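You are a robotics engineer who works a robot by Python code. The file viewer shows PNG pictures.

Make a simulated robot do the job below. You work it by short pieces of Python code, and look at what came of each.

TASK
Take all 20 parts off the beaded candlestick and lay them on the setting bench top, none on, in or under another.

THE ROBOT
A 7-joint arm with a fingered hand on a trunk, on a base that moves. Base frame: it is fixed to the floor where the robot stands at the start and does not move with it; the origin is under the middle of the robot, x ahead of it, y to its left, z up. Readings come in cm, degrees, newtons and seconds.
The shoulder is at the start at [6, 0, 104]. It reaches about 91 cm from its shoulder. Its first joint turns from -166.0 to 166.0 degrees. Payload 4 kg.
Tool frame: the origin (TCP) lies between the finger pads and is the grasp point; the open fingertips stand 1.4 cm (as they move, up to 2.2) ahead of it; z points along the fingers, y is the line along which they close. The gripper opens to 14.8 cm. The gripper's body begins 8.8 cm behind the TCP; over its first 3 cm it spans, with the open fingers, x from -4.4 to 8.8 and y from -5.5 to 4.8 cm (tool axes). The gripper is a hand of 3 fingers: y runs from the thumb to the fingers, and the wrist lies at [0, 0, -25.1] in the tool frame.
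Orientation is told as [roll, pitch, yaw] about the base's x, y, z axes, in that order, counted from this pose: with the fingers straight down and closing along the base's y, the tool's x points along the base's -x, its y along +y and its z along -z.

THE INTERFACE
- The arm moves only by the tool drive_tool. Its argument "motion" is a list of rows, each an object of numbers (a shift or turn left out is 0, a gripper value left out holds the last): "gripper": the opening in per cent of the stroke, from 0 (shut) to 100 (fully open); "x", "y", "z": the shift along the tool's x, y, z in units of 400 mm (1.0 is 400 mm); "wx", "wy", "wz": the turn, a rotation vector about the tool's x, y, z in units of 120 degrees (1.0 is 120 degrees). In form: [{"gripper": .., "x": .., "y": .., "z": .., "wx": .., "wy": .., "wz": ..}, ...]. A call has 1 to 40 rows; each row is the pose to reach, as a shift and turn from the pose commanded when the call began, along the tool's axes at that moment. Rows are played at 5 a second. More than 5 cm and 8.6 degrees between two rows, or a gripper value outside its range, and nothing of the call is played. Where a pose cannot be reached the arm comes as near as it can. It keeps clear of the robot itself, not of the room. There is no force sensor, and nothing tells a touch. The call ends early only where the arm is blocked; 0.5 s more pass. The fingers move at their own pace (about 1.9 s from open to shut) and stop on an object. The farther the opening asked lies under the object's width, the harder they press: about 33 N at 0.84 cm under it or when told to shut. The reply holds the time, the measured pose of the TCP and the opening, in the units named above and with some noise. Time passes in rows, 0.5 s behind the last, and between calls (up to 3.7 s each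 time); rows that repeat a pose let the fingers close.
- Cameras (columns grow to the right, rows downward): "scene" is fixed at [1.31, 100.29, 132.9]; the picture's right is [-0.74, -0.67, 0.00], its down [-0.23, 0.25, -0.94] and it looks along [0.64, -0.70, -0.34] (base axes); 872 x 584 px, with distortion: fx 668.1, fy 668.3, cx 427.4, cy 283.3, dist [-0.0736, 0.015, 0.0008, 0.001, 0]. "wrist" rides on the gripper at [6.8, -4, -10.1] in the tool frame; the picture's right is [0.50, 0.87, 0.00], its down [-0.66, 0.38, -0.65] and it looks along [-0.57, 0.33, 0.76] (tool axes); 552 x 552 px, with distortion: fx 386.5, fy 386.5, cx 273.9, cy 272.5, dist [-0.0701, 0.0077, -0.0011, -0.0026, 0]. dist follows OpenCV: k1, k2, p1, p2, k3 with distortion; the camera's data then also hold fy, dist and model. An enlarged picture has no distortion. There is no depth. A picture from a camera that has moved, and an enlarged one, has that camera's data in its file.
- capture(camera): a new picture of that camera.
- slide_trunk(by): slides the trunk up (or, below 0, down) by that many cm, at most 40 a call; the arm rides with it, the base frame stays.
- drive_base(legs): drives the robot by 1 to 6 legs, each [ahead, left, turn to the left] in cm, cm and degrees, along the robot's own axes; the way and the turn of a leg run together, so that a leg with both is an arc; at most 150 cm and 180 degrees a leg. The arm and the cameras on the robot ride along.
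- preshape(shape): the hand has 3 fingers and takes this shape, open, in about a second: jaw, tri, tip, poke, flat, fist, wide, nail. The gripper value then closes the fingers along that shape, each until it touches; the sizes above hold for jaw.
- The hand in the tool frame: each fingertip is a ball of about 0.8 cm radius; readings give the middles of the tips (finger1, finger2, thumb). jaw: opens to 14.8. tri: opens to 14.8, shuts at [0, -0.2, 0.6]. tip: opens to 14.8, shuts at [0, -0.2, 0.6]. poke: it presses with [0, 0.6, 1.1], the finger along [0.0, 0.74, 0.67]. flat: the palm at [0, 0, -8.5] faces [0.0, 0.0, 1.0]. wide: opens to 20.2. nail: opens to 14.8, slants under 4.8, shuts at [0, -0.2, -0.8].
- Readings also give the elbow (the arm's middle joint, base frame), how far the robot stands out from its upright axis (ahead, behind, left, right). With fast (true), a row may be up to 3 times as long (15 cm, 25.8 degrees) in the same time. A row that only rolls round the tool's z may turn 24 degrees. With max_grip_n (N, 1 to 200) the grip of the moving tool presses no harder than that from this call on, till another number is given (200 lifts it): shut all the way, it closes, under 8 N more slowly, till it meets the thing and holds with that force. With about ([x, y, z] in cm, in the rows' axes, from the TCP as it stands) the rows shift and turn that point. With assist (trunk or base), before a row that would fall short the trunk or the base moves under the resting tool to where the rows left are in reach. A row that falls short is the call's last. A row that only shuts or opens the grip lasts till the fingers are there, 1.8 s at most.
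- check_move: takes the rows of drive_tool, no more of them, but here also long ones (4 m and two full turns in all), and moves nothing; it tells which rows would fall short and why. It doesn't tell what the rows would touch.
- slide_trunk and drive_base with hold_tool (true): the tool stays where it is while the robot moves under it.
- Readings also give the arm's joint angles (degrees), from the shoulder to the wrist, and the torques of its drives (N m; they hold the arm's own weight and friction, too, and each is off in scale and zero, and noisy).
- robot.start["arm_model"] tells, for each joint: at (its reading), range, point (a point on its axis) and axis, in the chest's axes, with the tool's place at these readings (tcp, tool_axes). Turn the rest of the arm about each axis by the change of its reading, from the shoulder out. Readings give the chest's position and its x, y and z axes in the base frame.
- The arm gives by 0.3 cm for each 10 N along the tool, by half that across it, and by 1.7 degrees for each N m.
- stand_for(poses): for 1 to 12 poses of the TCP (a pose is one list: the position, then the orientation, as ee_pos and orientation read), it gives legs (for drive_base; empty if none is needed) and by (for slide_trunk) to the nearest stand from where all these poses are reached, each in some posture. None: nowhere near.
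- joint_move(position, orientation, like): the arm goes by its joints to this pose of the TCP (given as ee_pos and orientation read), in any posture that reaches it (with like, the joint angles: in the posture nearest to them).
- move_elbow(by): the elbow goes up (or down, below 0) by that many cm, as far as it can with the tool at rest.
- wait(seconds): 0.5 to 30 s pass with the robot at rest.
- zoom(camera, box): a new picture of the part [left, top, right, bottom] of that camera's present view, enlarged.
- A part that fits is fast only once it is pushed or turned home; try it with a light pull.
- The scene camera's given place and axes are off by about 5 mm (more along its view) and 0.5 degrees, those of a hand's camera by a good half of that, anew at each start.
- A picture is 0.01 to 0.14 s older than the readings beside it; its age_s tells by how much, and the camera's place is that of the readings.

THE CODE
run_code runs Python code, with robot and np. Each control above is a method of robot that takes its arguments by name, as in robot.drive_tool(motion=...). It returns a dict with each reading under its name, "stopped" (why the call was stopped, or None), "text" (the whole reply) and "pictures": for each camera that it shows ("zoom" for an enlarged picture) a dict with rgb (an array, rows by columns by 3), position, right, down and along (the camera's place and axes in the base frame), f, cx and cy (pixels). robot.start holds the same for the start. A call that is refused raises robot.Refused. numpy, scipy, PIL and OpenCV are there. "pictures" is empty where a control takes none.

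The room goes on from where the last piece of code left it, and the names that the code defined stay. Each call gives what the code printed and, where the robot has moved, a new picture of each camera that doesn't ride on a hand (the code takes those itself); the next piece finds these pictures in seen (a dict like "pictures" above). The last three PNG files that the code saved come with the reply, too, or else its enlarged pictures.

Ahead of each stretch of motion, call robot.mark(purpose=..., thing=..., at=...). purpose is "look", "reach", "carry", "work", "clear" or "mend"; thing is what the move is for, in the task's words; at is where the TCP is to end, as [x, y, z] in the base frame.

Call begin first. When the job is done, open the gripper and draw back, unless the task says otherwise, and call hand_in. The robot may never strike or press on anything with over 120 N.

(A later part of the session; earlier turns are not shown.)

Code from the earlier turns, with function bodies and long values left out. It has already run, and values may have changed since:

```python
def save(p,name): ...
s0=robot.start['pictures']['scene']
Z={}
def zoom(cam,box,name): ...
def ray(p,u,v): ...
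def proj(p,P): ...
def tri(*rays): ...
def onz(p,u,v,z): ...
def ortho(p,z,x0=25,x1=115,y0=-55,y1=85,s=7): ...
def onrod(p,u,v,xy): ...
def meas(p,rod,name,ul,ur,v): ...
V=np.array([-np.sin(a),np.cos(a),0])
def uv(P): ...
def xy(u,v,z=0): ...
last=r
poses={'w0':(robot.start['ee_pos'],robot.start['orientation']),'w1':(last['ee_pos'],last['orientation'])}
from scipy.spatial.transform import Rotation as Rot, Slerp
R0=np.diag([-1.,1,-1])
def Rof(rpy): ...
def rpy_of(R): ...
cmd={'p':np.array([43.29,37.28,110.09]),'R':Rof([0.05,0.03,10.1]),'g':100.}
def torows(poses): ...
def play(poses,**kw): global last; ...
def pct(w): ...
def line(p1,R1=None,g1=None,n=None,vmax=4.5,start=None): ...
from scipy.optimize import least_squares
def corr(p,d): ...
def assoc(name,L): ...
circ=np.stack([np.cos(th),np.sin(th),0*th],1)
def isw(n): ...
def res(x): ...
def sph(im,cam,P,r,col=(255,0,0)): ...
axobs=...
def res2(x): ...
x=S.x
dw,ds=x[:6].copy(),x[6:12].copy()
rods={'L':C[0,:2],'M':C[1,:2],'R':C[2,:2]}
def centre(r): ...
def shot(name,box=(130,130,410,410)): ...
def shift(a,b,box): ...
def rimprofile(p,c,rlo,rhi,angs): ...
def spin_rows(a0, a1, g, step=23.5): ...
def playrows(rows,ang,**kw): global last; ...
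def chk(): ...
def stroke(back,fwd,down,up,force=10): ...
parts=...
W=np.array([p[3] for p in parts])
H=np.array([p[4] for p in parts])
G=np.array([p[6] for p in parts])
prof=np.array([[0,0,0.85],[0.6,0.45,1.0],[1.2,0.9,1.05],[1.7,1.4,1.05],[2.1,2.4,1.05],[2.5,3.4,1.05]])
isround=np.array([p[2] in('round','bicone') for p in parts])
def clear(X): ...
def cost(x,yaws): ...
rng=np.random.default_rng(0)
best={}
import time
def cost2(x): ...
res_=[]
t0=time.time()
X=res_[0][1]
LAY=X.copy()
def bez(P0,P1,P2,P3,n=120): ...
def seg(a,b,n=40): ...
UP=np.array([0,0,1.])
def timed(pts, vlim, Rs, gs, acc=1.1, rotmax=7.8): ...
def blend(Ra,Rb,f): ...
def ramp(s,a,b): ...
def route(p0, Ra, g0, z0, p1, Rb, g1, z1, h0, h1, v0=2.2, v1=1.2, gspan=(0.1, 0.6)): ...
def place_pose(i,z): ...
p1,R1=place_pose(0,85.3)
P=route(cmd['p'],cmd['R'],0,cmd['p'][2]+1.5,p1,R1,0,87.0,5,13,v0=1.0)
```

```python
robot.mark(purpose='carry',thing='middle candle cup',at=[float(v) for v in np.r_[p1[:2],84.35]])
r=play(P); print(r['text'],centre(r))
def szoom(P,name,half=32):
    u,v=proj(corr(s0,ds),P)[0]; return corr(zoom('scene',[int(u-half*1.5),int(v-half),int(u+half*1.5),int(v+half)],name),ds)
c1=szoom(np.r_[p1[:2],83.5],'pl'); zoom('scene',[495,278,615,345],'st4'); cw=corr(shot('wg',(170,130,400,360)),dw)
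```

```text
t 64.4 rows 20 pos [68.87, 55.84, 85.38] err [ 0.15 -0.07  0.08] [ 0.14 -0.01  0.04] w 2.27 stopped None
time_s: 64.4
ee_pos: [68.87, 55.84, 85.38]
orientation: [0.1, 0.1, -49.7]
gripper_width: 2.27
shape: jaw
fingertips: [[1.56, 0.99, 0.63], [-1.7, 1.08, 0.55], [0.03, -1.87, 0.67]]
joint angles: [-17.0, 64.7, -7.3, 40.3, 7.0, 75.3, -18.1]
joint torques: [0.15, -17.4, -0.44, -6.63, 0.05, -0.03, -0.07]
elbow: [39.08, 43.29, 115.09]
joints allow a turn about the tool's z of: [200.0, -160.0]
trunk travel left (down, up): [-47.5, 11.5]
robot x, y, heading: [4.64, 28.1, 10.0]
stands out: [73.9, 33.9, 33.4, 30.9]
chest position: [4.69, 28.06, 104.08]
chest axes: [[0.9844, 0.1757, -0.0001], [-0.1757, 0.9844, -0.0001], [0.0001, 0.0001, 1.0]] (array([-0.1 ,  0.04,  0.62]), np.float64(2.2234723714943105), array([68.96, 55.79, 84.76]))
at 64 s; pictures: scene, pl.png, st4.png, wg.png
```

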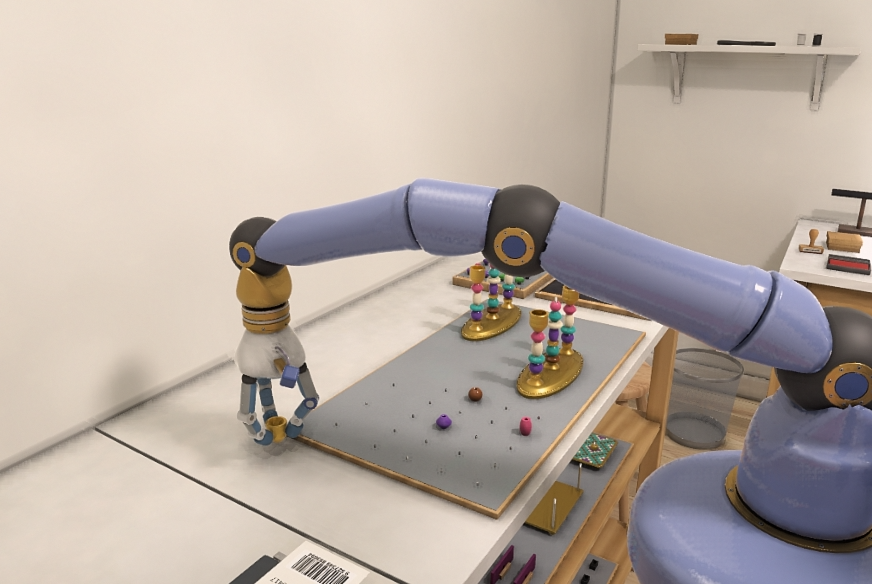

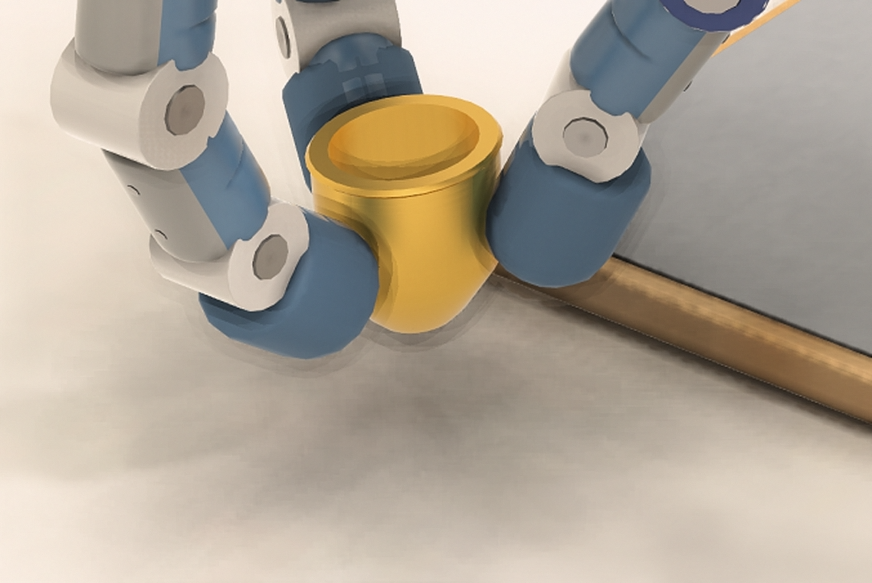

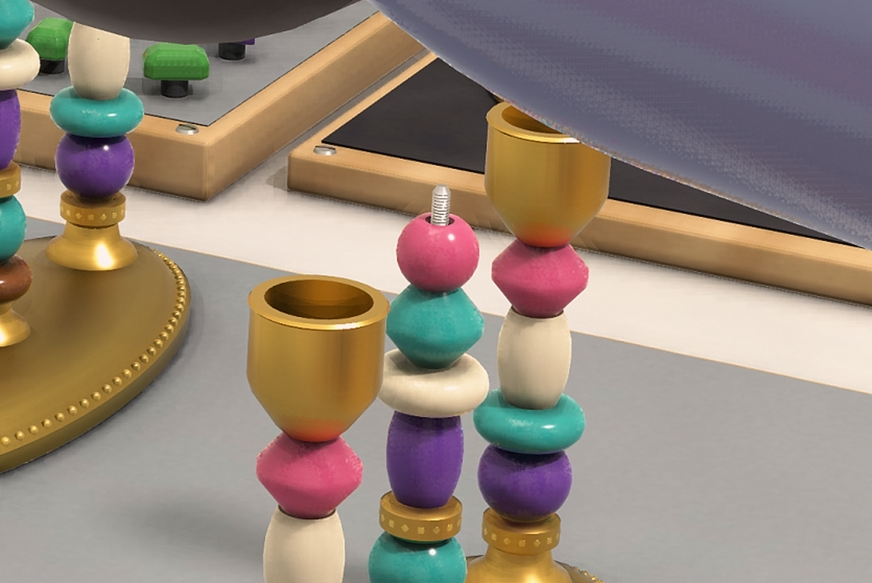

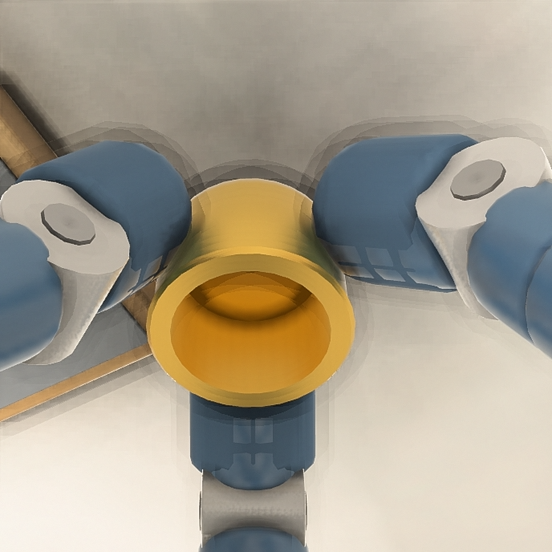

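```python
def cupfit(x):
    Rc=Rot.from_rotvec([x[3],x[4],0]).as_matrix(); out=[]
    for cam,bb in [(c1,(306,502,94,195)),(cw,(147,355,247,407))]:
        q=proj(cam,x[:3]+1.46*circ@Rc.T); out+=list(np.array([q[:,0].min(),q[:,0].max(),q[:,1].min(),q[:,1].max()])-bb)
    q=proj(c1,x[:3]+(0.5*circ+[0,0,-2.8])@Rc.T); k=q[:,1].argmax(); out+=[(q[:,0].mean()-413)/2,(q[k,1]-332)]
    return out
s=least_squares(cupfit,[68.9,55.8,85.6,0,0]); print(s.x[:3],np.degrees(s.x[3:]),s.fun)
def onv(cam,u,v,vv):
    o,d=ray(cam,u,v); t=(vv-o@V)/(d@V); return o+t*d
for vv in (40.55,40.7): print('board bottom',onv(c1,872,423,vv),onv(c1,600,316,vv),'felt top',onv(c1,872,354,vv-0.4))
st4=corr(Z['st4'],ds); print('rod top',onrod(st4,441,186,rods['M'])[0],'bead top',onrod(st4,440,220,rods['M'])[0])
```

```text
[69.26 55.69 85.71] [ 4.18 -2.93] [16.76 18.27  8.43  6.99 15.52 14.64 10.21 10.77  3.43 -1.4 ]
board bottom [62.96 52.4  82.08] [68.35 53.36 82.1 ] felt top [63.29 52.06 82.97]
board bottom [62.79 52.53 82.21] [68.18 53.48 82.23] felt top [63.13 52.18 83.1 ]
rod top [52.43 13.94 96.33] bead top [52.41 13.93 95.54]
at 64 s; pictures: none, as the robot has not moved
```

```python
poses['w3']=(last['ee_pos'],last['orientation']); tips3=np.array(last['fingertips'])
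zoom('scene',[190,290,360,460],'h4'); r=robot.capture(camera='wrist'); w3=r['pictures']['wrist']; save(w3,'w3.png')
zoom('wrist',[0,0,276,276],'w3a')
print(Z['pl']['f'],Z['pl']['cx'],Z['pl']['cy'])
```

```text
5939.9 1759.7 -1095.1
at 64 s; pictures: h4.png, w3.png, w3a.png
```

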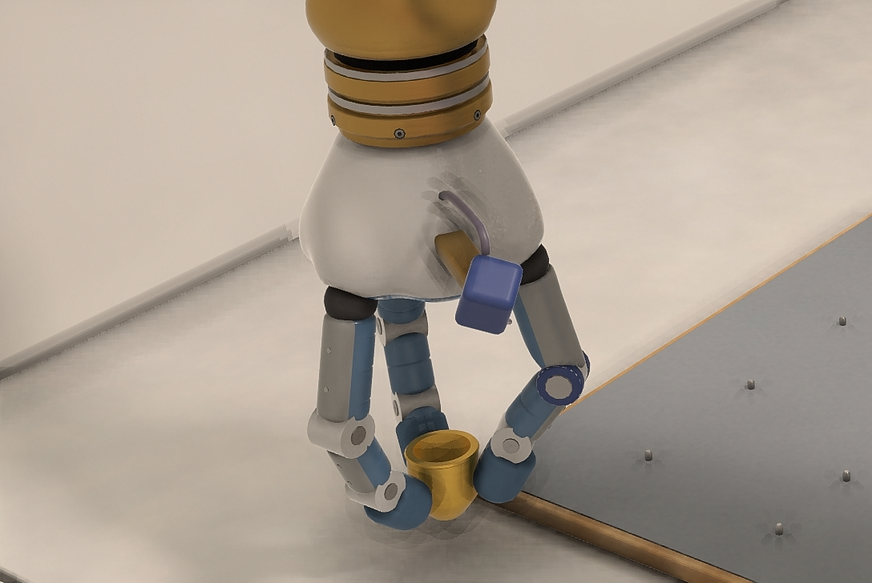

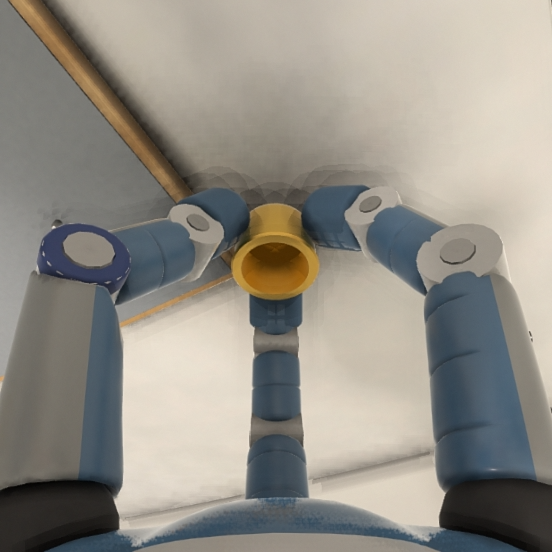

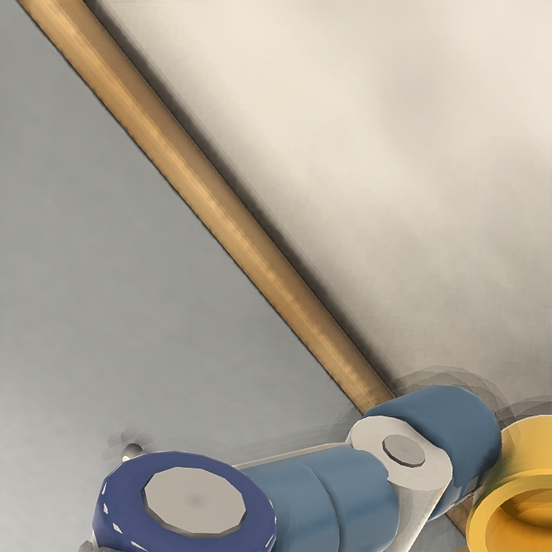

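```python
axobs+= [('h4','w3',406.5,57),('h4','w3',410.5,103)]
felt=[('mc',0,77),('mc',370,220),('mc2',295,209),('mc2',872,432),('pl',620,254),('pl',872,353),('w3a',17,0),('w3a',363,413),('w1a',516,181),('w1a',250,533)]
bott=[('mc',0,147),('mc',377,288),('mc2',272,255),('mc2',872,491),('pl',600,316),('pl',872,423),('w3a',83,0),('w3a',393,392)]
Z['wg3']=Z['wg']; Z['pl3']=Z['pl']; felt=[(('pl3' if n=='pl' else n),u,v) for n,u,v in felt]; bott=[(('pl3' if n=='pl' else n),u,v) for n,u,v in bott]
nx=len(x)
def res3(y):
    x=y[:nx]; out=list(res2(x)); dw,ds=x[:6],x[6:12]; a_,vf,zf,vb,zb=y[nx:nx+5]; c=y[nx+5:]
    Uu=np.array([np.cos(a_),np.sin(a_),0]); Vv=np.array([-np.sin(a_),np.cos(a_),0])
    for L,vv,zz in ((felt,vf,zf),(bott,vb,zb)):
        for n,u,v in L:
            o,d=ray(corr(Z[n],dw if isw(n) else ds),u,v); nn=np.cross(d,Uu); nn/=np.linalg.norm(nn); out.append((Vv*vv+UP*zz-o)@nn/0.05)
    Rc=Rot.from_rotvec([c[3],c[4],0]).as_matrix()
    for cam,bb,sg in [(corr(Z['pl3'],ds),(306,502,94,193),3),(corr(Z['wg3'],dw),(147,355,247,407),3)]:
        q=proj(cam,c[:3]+x[21]*circ@Rc.T); out+=list((np.array([q[:,0].min(),q[:,0].max(),q[:,1].min(),q[:,1].max()])-bb)/sg)
    q=proj(corr(Z['pl3'],ds),c[:3]+(0.5*circ+[0,0,-2.8])@Rc.T); out+=[(q[:,0].mean()-413)/5,(q[:,1].max()-332)/6]
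    out+=list(((c[:3]+Rc@[0,0,-0.95])[:2]-[68.92,55.81])/0.07)+list((x[15:17]-[52.19,13.92])/0.05)
    return np.array(out)
S=least_squares(res3,np.r_[x,np.radians(10.1),40.2,82.8,40.6,81.8,68.9,55.8,85.7,0,0],loss='soft_l1'); y=S.x
sd=np.sqrt(np.diag(np.linalg.inv(S.jac.T@S.jac)))
print('rms',np.sqrt(np.mean(S.fun**2)),S.fun[-45:]);print('dw',y[:6],'\nds',y[6:12]);print(y[12:21].reshape(3,3),y[21],'pin',y[24]); print('board',np.degrees(y[nx]),y[nx+1:nx+5],sd[nx+1:nx+5],'cup',y[nx+5:nx+8],np.degrees(y[-2:]),sd[nx+7])
```

```text
rms 0.6664959310045764 [-0.2  -0.38 -1.63  0.46 -0.14 -0.15 -0.06 -0.11  0.34 -0.31 -0.48  0.79  0.64  0.25 -0.2   0.76 -0.06 -0.56 -0.39 -0.14  0.51  0.16 -0.29  2.29 -0.47  0.91
 -0.18 -0.4  -0.76 -0.4   0.39  0.91  2.17  1.35  0.84  0.61  2.07  1.08  1.63 -0.07 -0.58 -0.77 -0.37  1.24  0.76]
dw [-0.31 -0.11 -0.33 -0.16  0.22  0.11] 
ds [ 0.41 -0.04  0.53  0.38  0.01  0.22]
[[51.13 20.5  96.01]
 [52.25 13.96 98.47]
 [53.42  7.44 95.97]] 1.4589549644737267 pin 83.40498666363527
board 9.639217190648962 [40.56 83.08 40.91 82.11] [0.13 0.09 0.16 0.14] cup [68.85 55.73 86.04] [ 3.28 -0.93] 0.12254976207238075
at 64 s; pictures: none, as the robot has not moved
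```

```python
x=y[:nx].copy(); dw,ds=x[:6].copy(),x[6:12].copy(); ybest=y.copy()
r=play(line(cmd['p']+[0,0,-1.1],n=4)); print(r['joint torques'],r['fingertips'])
szoom(np.r_[p1[:2],83.5],'pl'); shot('wg',(170,130,400,360)); print(shift(Z['wg3'],Z['wg'],(150,245,355,410)),shift(Z['pl3'],Z['pl'],(305,90,505,200)))
```

```text
t 65.4 rows 4 pos [68.89, 56.0, 84.26] err [0.17 0.09 0.06] [ 0.06 -0.08  0.04] w 2.25 stopped None
[0.0, -16.71, -0.4, -6.42, 0.08, -0.2, -0.05] [[1.56, 0.99, 0.63], [-1.7, 1.08, 0.55], [0.03, -1.87, 0.67]]
[ 0.69 -0.78  0.91] [14.   14.    0.38]
at 65 s; pictures: scene, pl.png, wg.png
```

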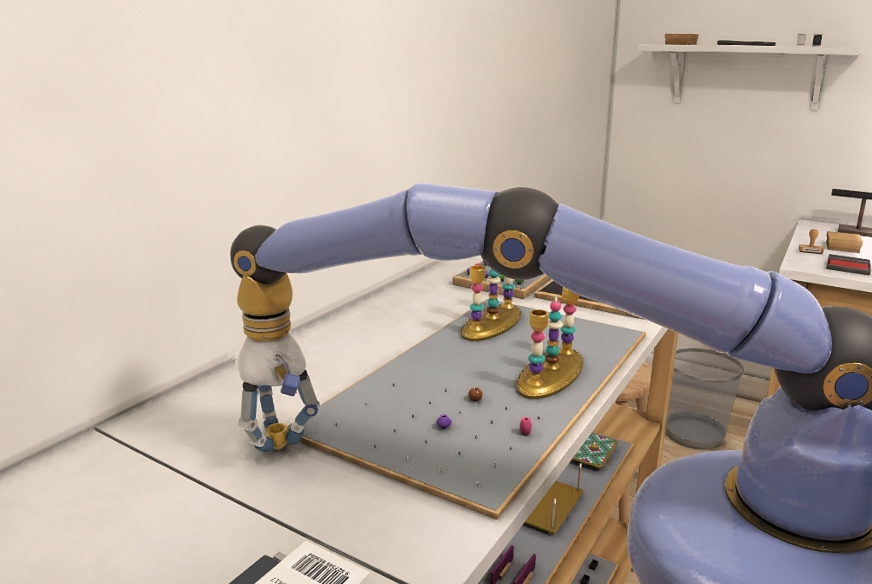

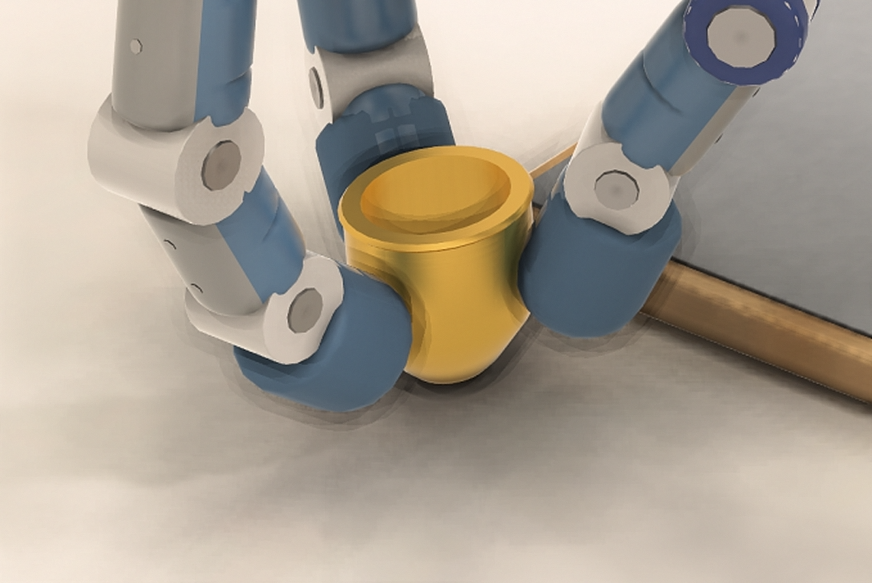

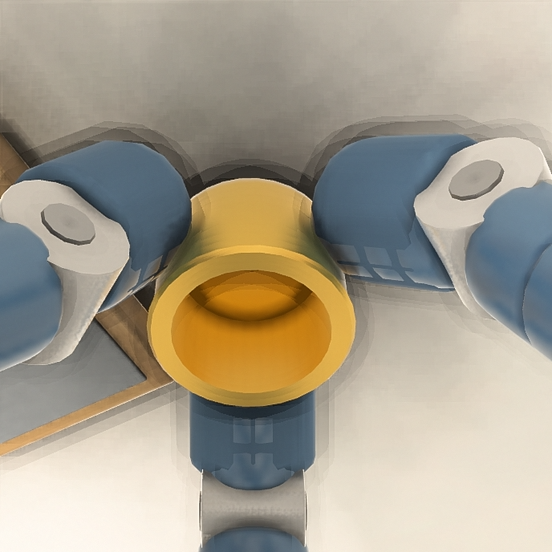

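```python
Z['wgp']=Z['wg']; Z['plp']=Z['pl']
r=play(line(cmd['p']+[0,0,-0.22],n=2)); print(r['joint torques'],r['fingertips'])
szoom(np.r_[p1[:2],83.5],'pl'); shot('wg',(170,130,400,360)); print(shift(Z['wgp'],Z['wg'],(150,245,355,410)),shift(Z['plp'],Z['pl'],(338,145,535,255)),shift(Z['plp'],Z['pl'],(90,110,260,230)))
```

```text
t 66.3 rows 2 pos [68.89, 55.95, 84.33] err [0.17 0.04 0.35] [ 0.13 -0.15  0.04] w 2.26 stopped None
[0.15, -15.13, -0.47, -5.24, 0.02, -0.27, -0.02] [[1.56, 0.99, 0.63], [-1.7, 1.08, 0.55], [0.03, -1.87, 0.67]]
[-0.14  3.83  0.99] [1.1  1.01 0.99] [2.   5.54 0.99]
at 66 s; pictures: scene, pl.png, wg.png
```

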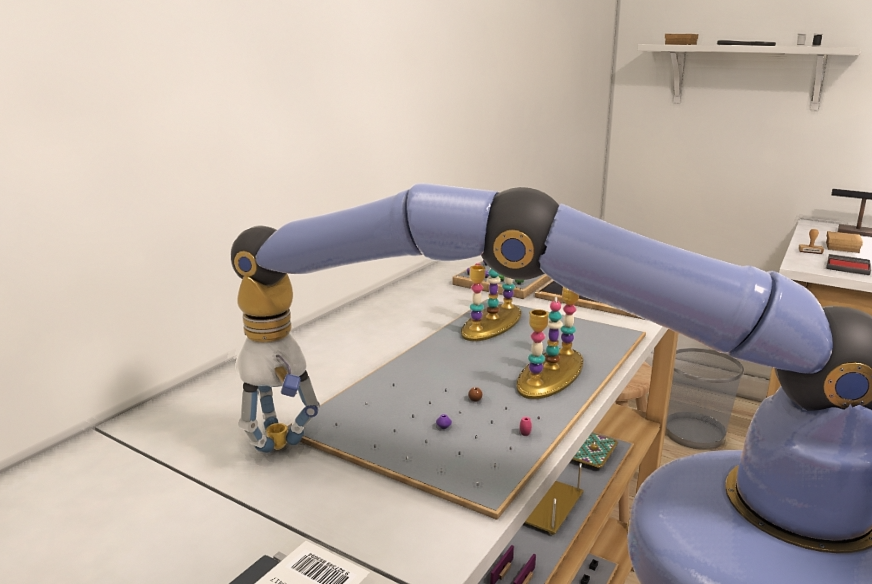

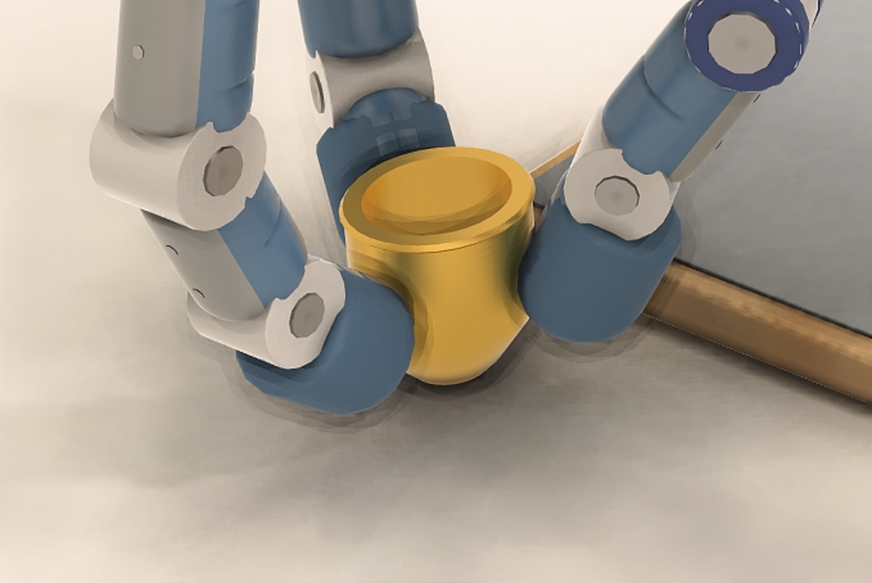

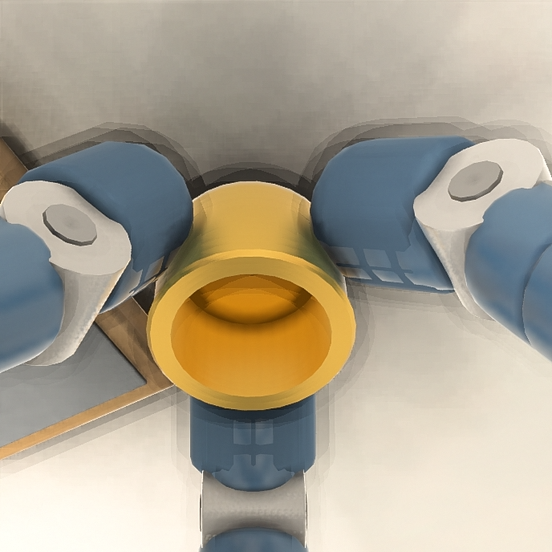

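```python
ZT=81.98; DZ=0.12
RODC={'M':np.array([52.24,13.90]),'L':np.array([51.12,20.44]),'R':np.array([53.41,7.38])}
RODTOP={'M':96.45,'L':93.98,'R':93.98}
state={i:'rod' for i in range(20)}; state[0]='placed'; where={0:np.array([68.9,55.9])}
spares=[(p[0],p[1],1.3,p[2]+0.1) for p in x[22:].reshape(-1,3)[20:]]
def obstacles(skip=None):
    O=[(*RODC[k],0.2,RODTOP[k],'rod'+k) for k in RODC]+[(*s_,'spare') for s_ in spares]
    for i,p in enumerate(parts):
        if i==skip: continue
        if state[i]=='rod': O.append((*RODC[p[1]],p[3]/2,p[5]+DZ+p[4]/2*(1 if p[2] in('cup','barrel','spacer') else 0.6),f'part{i}'))
        elif state[i]=='placed': O.append((*where[i],p[3]/2,ZT+p[4]*(1 if p[2] in('cup','barrel','spacer') else 0.75),f'placed{i}'))
    return O
fprof=np.vstack([prof,[[3.0,4.5,1.15],[2.6,6.0,1.05],[2.2,7.5,1.05]]])
def handpts(w):
    Rr=w/2+0.8; out=[]
    for a_ in np.radians([30,150,270]):
        for dr,h,r_ in fprof:
            rho=Rr+dr if h<4.6 else 3.8+(Rr+3.0-3.8)*(9-h)/4.5
            out.append([rho*np.cos(a_),rho*np.sin(a_),0.57-h,r_])
        out.append([3.8*np.cos(a_),3.8*np.sin(a_),-10,1.6])
        out.append([2.0*np.cos(a_+np.pi/3),2.0*np.sin(a_+np.pi/3),-10.1,1.6]); out.append([2.0*np.cos(a_),2.0*np.sin(a_),-10.1,1.6])
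    out+=[[0,0,-10.1,1.6],[7.3,-4.3,-10.8,1.9]]
    return np.array(out)
def clearance(P,skip=None,held=None,w=None,ownrod=None):
    O=obstacles(skip); A=np.array([o[:4] for o in O]); best={}
    prev=(cmd['p'],cmd['R'],P[0][2])
    for k,cur in enumerate(P):
        for t in (0.33,0.66,1):
            p=prev[0]+(cur[0]-prev[0])*t; R=cur[1] if t>0.5 else prev[1]
            Hs=handpts(w if w else cur[2]/100*14.8); n0=len(Hs)
            if held is not None: Hs=np.vstack([Hs,[0,0,held[0],held[1]]])
            Q=p+Hs[:,:3]@R.T
            dh=np.hypot(Q[:,0,None]-A[:,0],Q[:,1,None]-A[:,1])-A[:,2]; dz=Q[:,2,None]-A[:,3]
            d=np.where((dh>0)&(dz>0),np.hypot(dh,dz),np.maximum(dh,dz))-Hs[:,3,None]
            if held is not None and ownrod and np.linalg.norm(p[:2]-RODC[ownrod])<0.15: d[n0:]=9
            for j in range(len(O)):
                if d[:,j].min()<best.get(O[j][4],(9,))[0]: best[O[j][4]]=(round(float(d[:,j].min()),2),k)
        prev=cur
    return sorted(best.items(),key=lambda t:t[1][0])[:4]
def gripz(i):
    p=parts[i]; off={'cup':0.45,'round':0.05,'bicone':0.0,'barrel':0.1,'disc':0.15,'spacer':0.15}[p[2]]
    return p[5]+DZ+off+0.57-0.05
def goto_part(i,prev,yaw=-20,wopen=None):
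    p=parts[i]; g0=pct(parts[prev][3]+0.6); g1=pct(wopen or p[3]+1.2)
    rel=[(cmd['p'].copy(),cmd['R'],g0)]
    top=max(RODTOP[p[1]],p[5]+DZ+p[4]/2)+1.6
    best=None
    for h1 in (3,4.5,6,8,10,12,14):
        P=rel+route(cmd['p'],cmd['R'],g0,ZT+4.6,np.r_[RODC[p[1]],gripz(i)],Rof([0,0,yaw]),g1,top,11,h1,v0=2.0,v1=2.0)
        hi=[q for q in P[4:] if np.linalg.norm(q[0][:2]-RODC[p[1]])>0.5]
        sv=cmd['p']; cmd['p']=hi[0][0]; c=clearance(hi); cmd['p']=sv
        if c[0][1][0]>0.9: break
    print('to',i,p[0],p[1],'h1',h1,'rows',len(P),'free',c[:2],'all',clearance(P,skip=i))
    return P
P=goto_part(1,0); print(np.array([np.r_[uv(p),p[2],g] for p,_,g in P]).T)
```

```text
to 1 pink round bead M h1 3 rows 18 free [('rodM', (0.95, 10)), ('part2', (1.64, 9))] all [('placed0', (0.08, 0)), ('part4', (0.8, 17)), ('rodM', (0.95, 14)), ('part3', (1.26, 17))]
[[77.46 77.46 77.46 77.13 75.87 73.85 71.6  69.29 66.95 64.58 62.21 59.82 57.5  55.66 54.38 53.87 53.87 53.87]
 [42.99 42.99 42.99 42.44 40.39 37.1  33.43 29.67 25.85 21.99 18.12 14.23 10.45  7.44  5.35  4.52  4.52  4.52]
 [83.98 84.75 86.49 88.79 91.25 93.38 94.96 96.17 97.13 97.89 98.47 98.88 99.07 99.01 98.69 97.68 96.03 95.36]
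 [23.65 23.65 23.65 23.65 23.58 23.09 22.38 21.6  20.88 20.35 20.27 20.27 20.27 20.27 20.27 20.27 20.27 20.27]]
at 66 s; pictures: none, as the robot has not moved
```

```python
def goto_part(i,prev,yaw=-20,wopen=None):
    p=parts[i]; g0=pct(parts[prev][3]+0.6); g1=pct(wopen or p[3]+1.2)
    rel=[(cmd['p'].copy(),cmd['R'],g0)]
    top=max(RODTOP[p[1]],p[5]+DZ+p[4]/2)+2.2
    for h1 in (5,6.5,8,10,12,14):
        P=rel+route(cmd['p'],cmd['R'],g0,ZT+4.8,np.r_[RODC[p[1]],gripz(i)],Rof([0,0,yaw]),g1,top,11,h1,v0=2.0,v1=2.0)
        hi=[q for q in P[4:] if np.linalg.norm(q[0][:2]-RODC[p[1]])>0.5]
        sv=cmd['p']; cmd['p']=hi[0][0]; c=clearance(hi); cmd['p']=sv
        if c[0][1][0]>1.3: break
    print('to',i,p[0],p[1],'h1',h1,'rows',len(P),'free',c[:1],'all',clearance(P,skip=i)[:3])
    return P
P=goto_part(1,0)
robot.mark(purpose='clear',thing='middle candle cup',at=[float(v) for v in P[2][0]])
r=play(P[:1]); szoom(np.r_[p1[:2],83.5],'pl')
robot.mark(purpose='reach',thing='pink round bead',at=[float(v) for v in P[-1][0]])
r=play(P[1:]); print(r['joint angles'],r['fingertips'])
szoom(np.r_[p1[:2],83.5],'pl2'); shot('wg',(170,130,400,360)); zoom('scene',[495,278,615,345],'st4')
```

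```text
to 1 pink round bead M h1 5 rows 19 free [('rodM', (2.16, 10))] all [('placed0', (0.08, 0)), ('part4', (0.8, 18)), ('rodM', (1.25, 18))]
t 67.5 rows 1 pos [68.74, 55.92, 84.06] err [0.02 0.01 0.08] [ 0.06 -0.08  0.04] w 3.47 stopped None
t 71.4 rows 18 pos [52.1, 13.94, 95.43] err [-0.14  0.04  0.07] [ 0.09 -0.03 -0.3 ] w 2.98 stopped None
[20.7, 20.1, -11.6, 102.1, 4.7, 58.2, -93.7] [[1.95, 1.08, 0.66], [-2.02, 1.11, 0.6], [-0.02, -2.33, 0.61]]
at 71 s; pictures: scene, pl2.png, wg.png, st4.png
```

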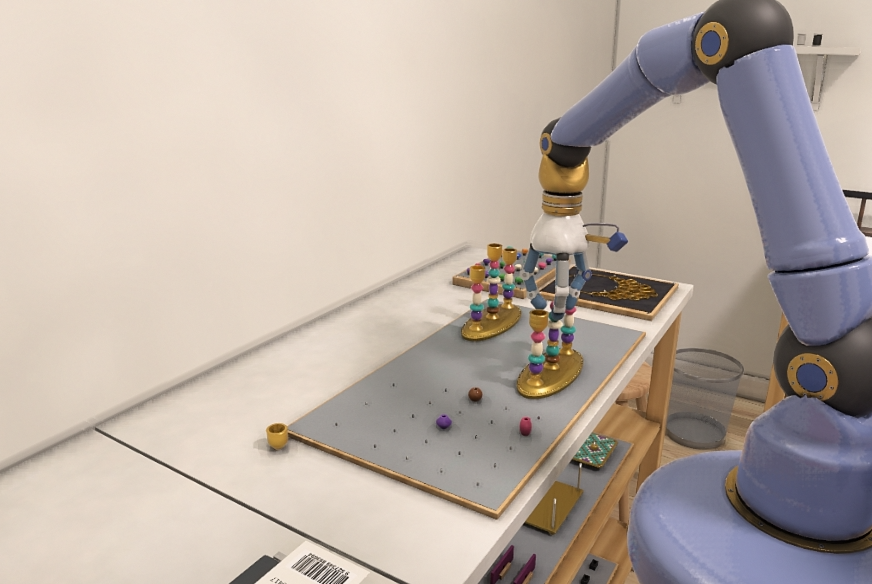

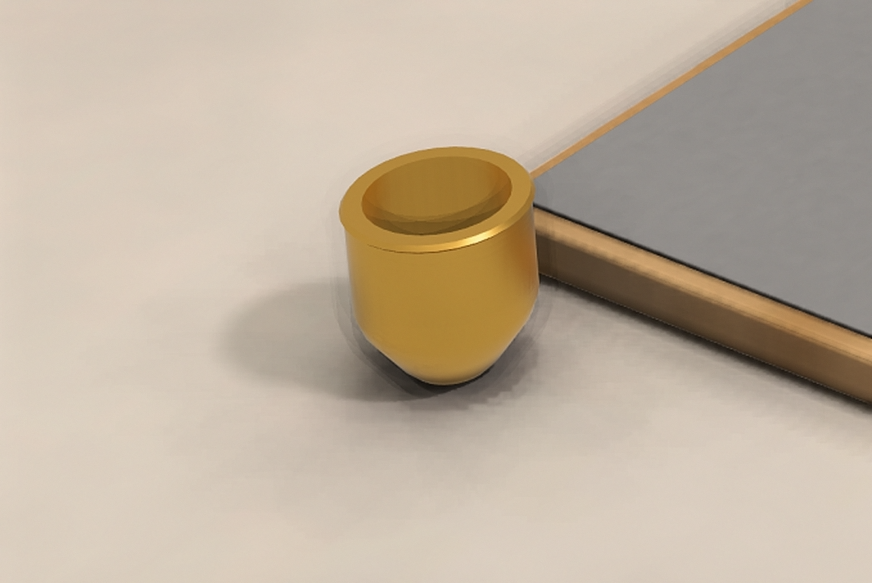

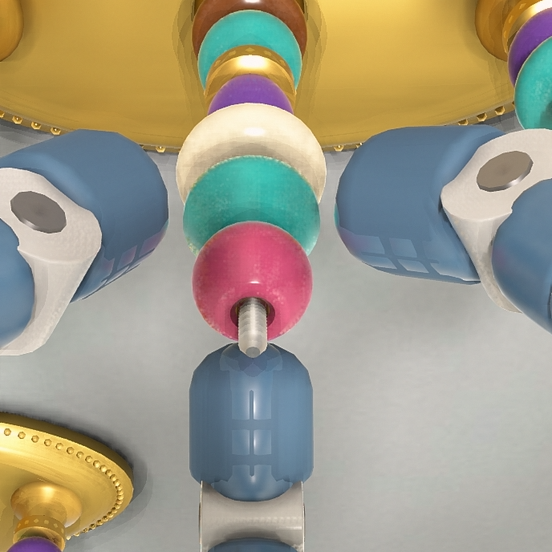

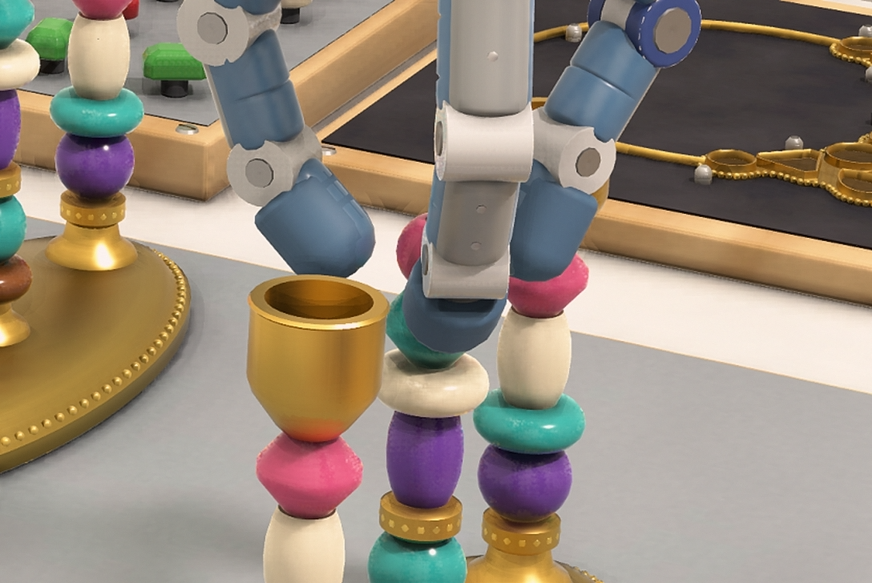

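```python
def close(i,f=7):
    robot.mark(purpose='reach',thing=parts[i][0],at=[float(v) for v in cmd['p']])
    r=play([(cmd['p'].copy(),cmd['R'],0)],max_grip_n=f); c=centre(r); print('  grip',c[0],round(c[1],2),c[2]); return r
r=close(1); shot('wg',(170,130,400,360)); zoom('scene',[520,280,595,330],'st4')
```

```text
t 72.6 rows 1 pos [52.11, 13.93, 95.46] err [-0.13  0.03  0.1 ] [ 0.06 -0.13 -0.3 ] w 1.36 stopped None
  grip [0.02 0.03 0.57] 1.05 [52.1  13.96 94.89]
at 73 s; pictures: scene, wg.png, st4.png
```

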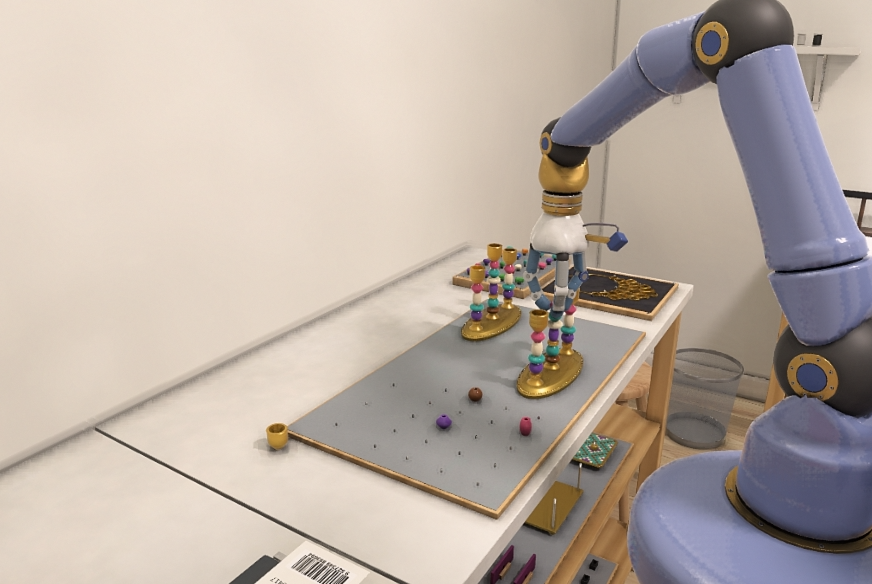

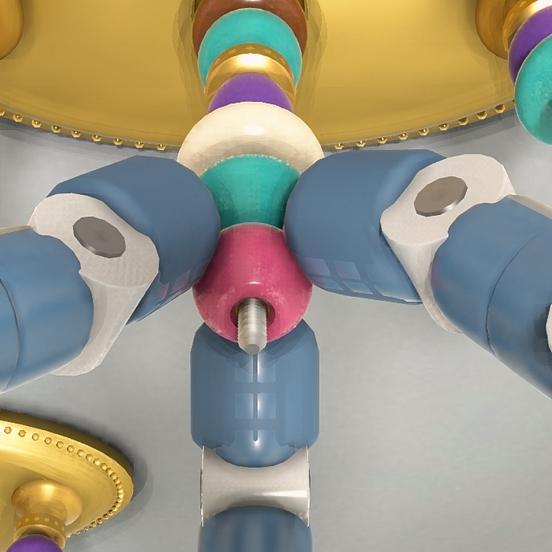

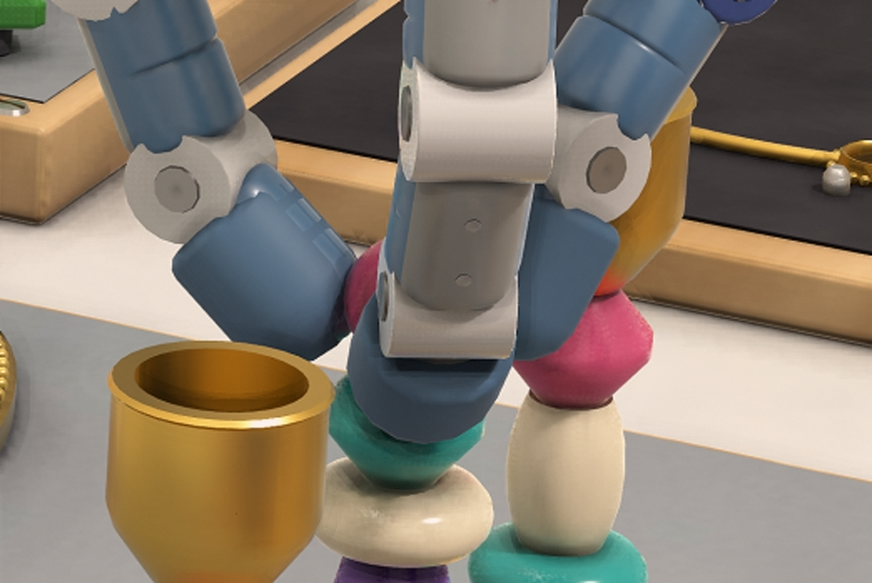

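```python
GZ={}
def carry_plan(i,zpl=None,dz=0.0):
    p=parts[i]; zg=cmd['p'][2]
    below=zg-(p[5]+DZ-p[4]/2)          # commanded TCP over the part's foot
    if zpl is None: zpl=max(ZT+below-0.03,ZT+1.45)+dz
    p1,R1=place_pose(i,zpl); p1=p1-[0.08,0,0]
    z0=RODTOP[p[1]]+max(below,1.5)+1.0
    for h0 in (3,4.5,6,8,10,12,14):
        P=route(cmd['p'],cmd['R'],0,z0,p1,R1,0,ZT+5.0,h0,12,v0=2.0,v1=1.3)
        hi=[q for q in P[:-5] if np.linalg.norm(q[0][:2]-RODC[p[1]])>0.4]
        sv=cmd['p']; cmd['p']=hi[0][0]; c=clearance(hi,skip=i,held=(below-p[3]/2,p[3]/2),w=p[3]); cmd['p']=sv
        if c[0][1][0]>1.2: break
    print('carry',i,p[0],'z',round(zpl,2),'h0',h0,'rows',len(P),'free',c[:1],'all',clearance(P,skip=i,w=p[3])[:3])
    return P
def carry(i,**kw):
    P=carry_plan(i,**kw); robot.mark(purpose='carry',thing=parts[i][0],at=[float(v) for v in P[-1][0]])
    r=play(P); c=centre(r); print('  held',c[0],round(c[1],2),'tq',r['joint torques'],'j',r['joint angles'])
    state[i]='placed'; where[i]=c[2][:2]; return r
r=carry(1); szoom(np.r_[where[1],83],'pl'); shot('wg2',(170,130,400,360))
```

```text
carry 1 pink round bead z 83.43 h0 3 rows 19 free [('rodM', (1.56, 0))] all [('rodM', (0.65, 1)), ('part4', (0.67, 0)), ('placed0', (0.9, 17))]
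t 76.9 rows 19 pos [65.56, 58.63, 83.4] err [ 0.09 -0.04 -0.03] [-0.03 -0.09 -0.04] w 1.3 stopped None
  held [-0.07  0.08  0.62] 1.16 tq [0.03, -17.0, -0.16, -5.89, 0.03, -0.11, -0.04] j [-18.6, 60.5, -1.1, 51.7, 1.1, 67.8, -43.6]
at 77 s; pictures: scene, pl.png, wg2.png
```

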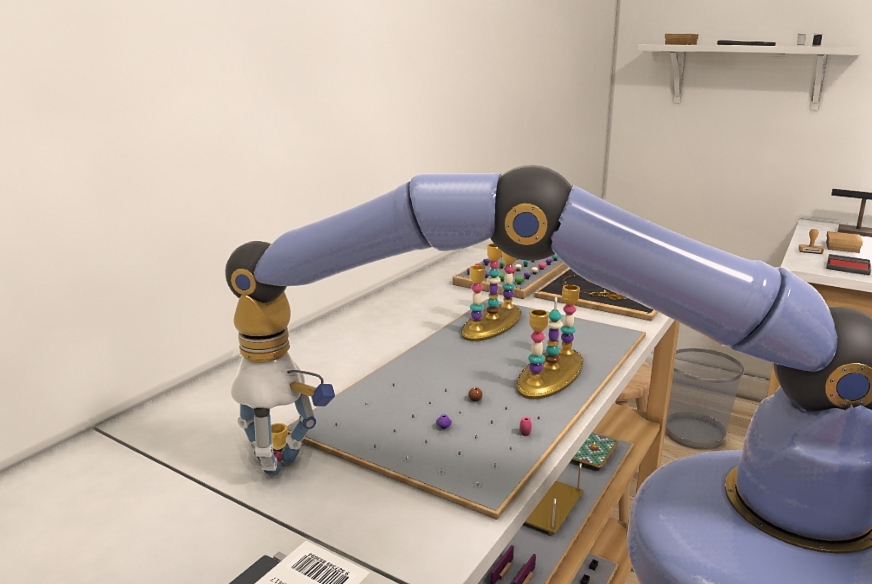

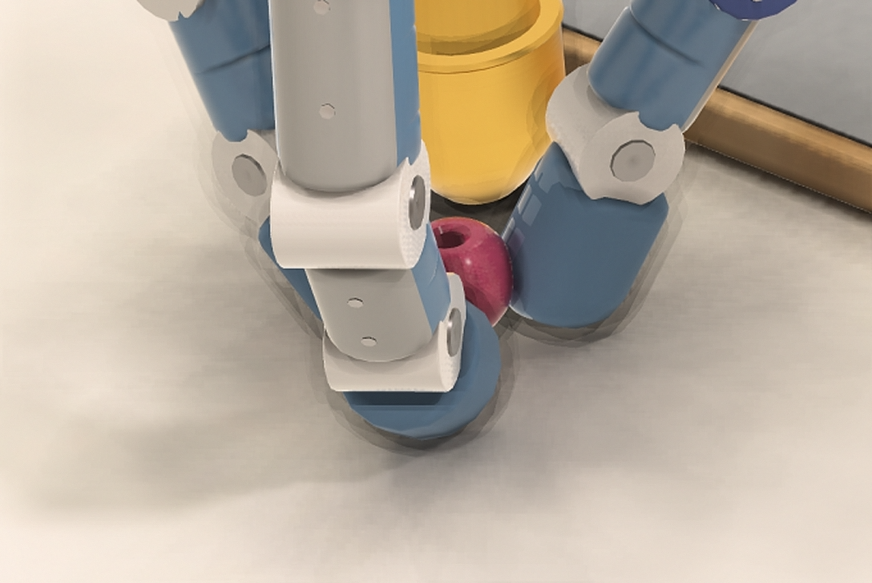

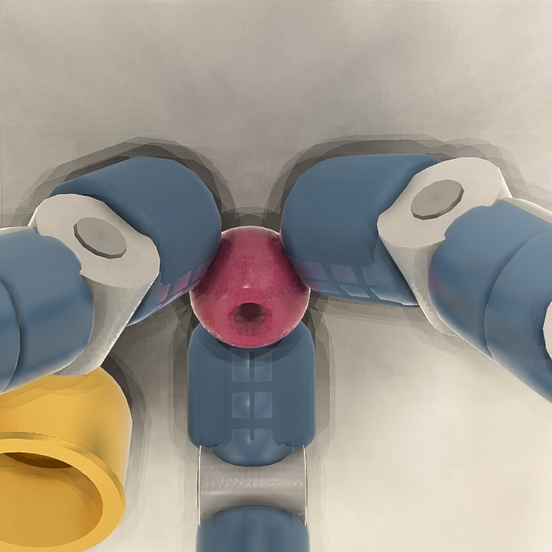

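```python
def route_yaw(p0,y0,g0,z0,p1,y1,g1,z1,h0,h1,v0=2.0,v1=2.0,rotmax=7.8):
    a=np.r_[p0[:2],z0]; b=np.r_[p1[:2],z1]
    A=seg(p0,a); B=bez(a,a+UP*h0,b+UP*h1,b); C_=seg(b,p1)
    sB=np.r_[0,np.cumsum(np.linalg.norm(np.diff(B,axis=0),axis=1))]; sB/=sB[-1]
    f=np.r_[np.zeros(40),ramp(sB,0.06,0.97),np.ones(40)]; fg=np.r_[np.zeros(40),ramp(sB,0.1,0.6),np.ones(40)]
    Rs=Rot.from_euler('z',(y0+(y1-y0)*f)[:,None],degrees=True)*Rot.from_matrix(R0)
    return timed(np.vstack([A,B,C_]),np.r_[np.full(40,v0),np.full(120,4.7),np.full(40,v1)],Rs,g0+(g1-g0)*fg,rotmax=rotmax)
_torows=torows
def torows(poses):
    rows=_torows(poses); prev=np.zeros(3)
    for r_ in rows:      # keep the rotation vector continuous past half a turn
        w=np.array([r_['wx'],r_['wy'],r_['wz']]); n=np.linalg.norm(w)
        if n>1e-6:
            w2=w-3*w/n
            if np.linalg.norm(w2-prev)<np.linalg.norm(w-prev): w=w2
        r_['wx'],r_['wy'],r_['wz']=map(float,w); prev=w
    return rows
def goto_cup(i,prev,ystart):
    p=parts[i]; g0=pct(parts[prev][3]+0.6); g1=pct(3.8)
    P=[(cmd['p'].copy(),cmd['R'],g0)]+route_yaw(cmd['p'],rpy_of(cmd['R'])[2],g0,ZT+4.8,np.r_[RODC[p[1]],gripz(i)],ystart,g1,98.9,12,7,rotmax=20)
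    print(len(P),clearance(P,skip=i)); return P
print(gripz(2))
P=goto_cup(2,1,-262); print(np.array([np.r_[uv(p),p[2],rpy_of(R)[2]] for p,R,g in P]).T)
print(robot.check_move(motion=torows(P))['text'])
sv=dict(cmd); cmd['p']=P[-1][0]; cmd['R']=P[-1][1]
print('spin',clearance([(P[-1][0],Rof([0,0,a_]),pct(3.8)) for a_ in range(-262,50,6)],skip=2)); cmd.update(sv)
```

```text
95.49000000000001
21 [('placed1', (0.07, 1)), ('placed0', (0.93, 1)), ('rodL', (1.82, 20)), ('part5', (1.87, 20))]
[[  74.74   74.74   74.74   74.64   73.85   72.25   70.59   69.07   67.62   66.21   64.82   63.41   61.96   60.42   58.75   56.82   55.06   54.04   53.91
    53.91   53.91]
 [  46.28   46.28   46.28   46.11   44.79   42.08   39.29   36.72   34.28   31.9    29.55   27.17   24.72   22.14   19.32   16.06   13.09   11.38   11.16
    11.16   11.16]
 [  83.43   84.23   86.03   88.22   91.01   93.77   95.67   97.03   98.1    98.99   99.73  100.36  100.9   101.32  101.61  101.61  101.06   99.78   97.92
    96.19   95.49]
 [ -18.46  -18.46  -18.46  -18.46  -24.28  -41.96  -62.12  -82.21 -102.26 -122.26 -142.22 -162.15  177.97  158.13  138.33  118.62  104.12   98.     98.
    98.     98.  ]]
every row is in reach
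fingertips at the last pose, as now bent (base frame): [[50.5, 19.2, 94.9], [50.2, 21.6, 94.9], [52.4, 20.6, 94.9]]
spin [('rodM', (0.81, 46)), ('part4', (1.66, 5)), ('rodL', (1.82, 0)), ('part5', (1.87, 0))]
at 77 s; pictures: scene
```

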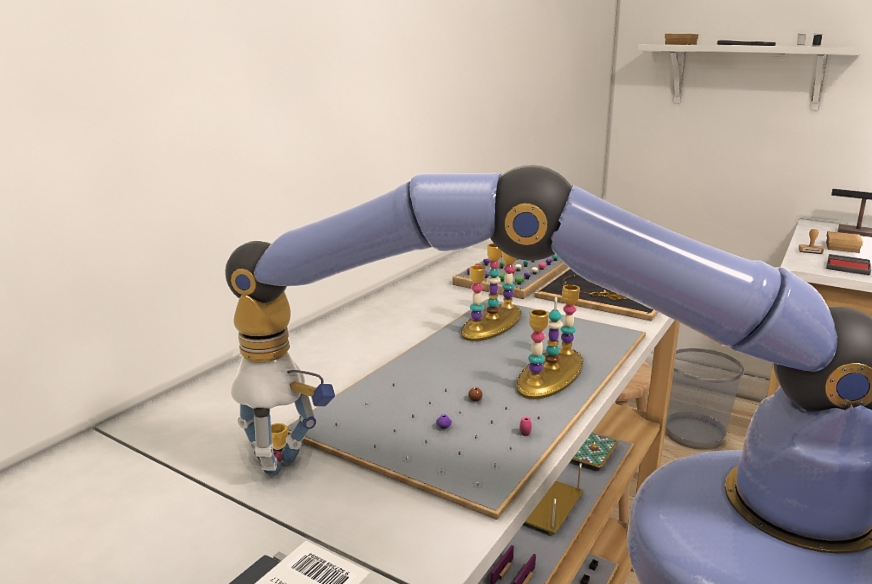

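```python
robot.mark(purpose='clear',thing='pink round bead',at=[float(v) for v in P[3][0]])
r=play(P[:1])
robot.mark(purpose='reach',thing='left candle cup',at=[float(v) for v in P[-1][0]])
r=play(P[1:],fast=True); print(r['joint angles'])
szoom(np.r_[where[1],83],'pl'); shot('wg',(170,130,400,360)); zoom('scene',[495,278,615,345],'st4')
```

```text
t 78.0 rows 1 pos [65.55, 58.63, 83.41] err [ 0.08 -0.04 -0.02] [-0.03 -0.09 -0.14] w 2.24 stopped None
t 82.5 rows 20 pos [51.03, 20.4, 95.6] err [-0.09 -0.04  0.11] [-0.14  0.28 -0.2 ] w 3.73 stopped None
[-25.3, 25.4, -59.1, 108.2, 24.8, 60.7, 138.3]
at 82 s; pictures: scene, pl.png, wg.png, st4.png
```

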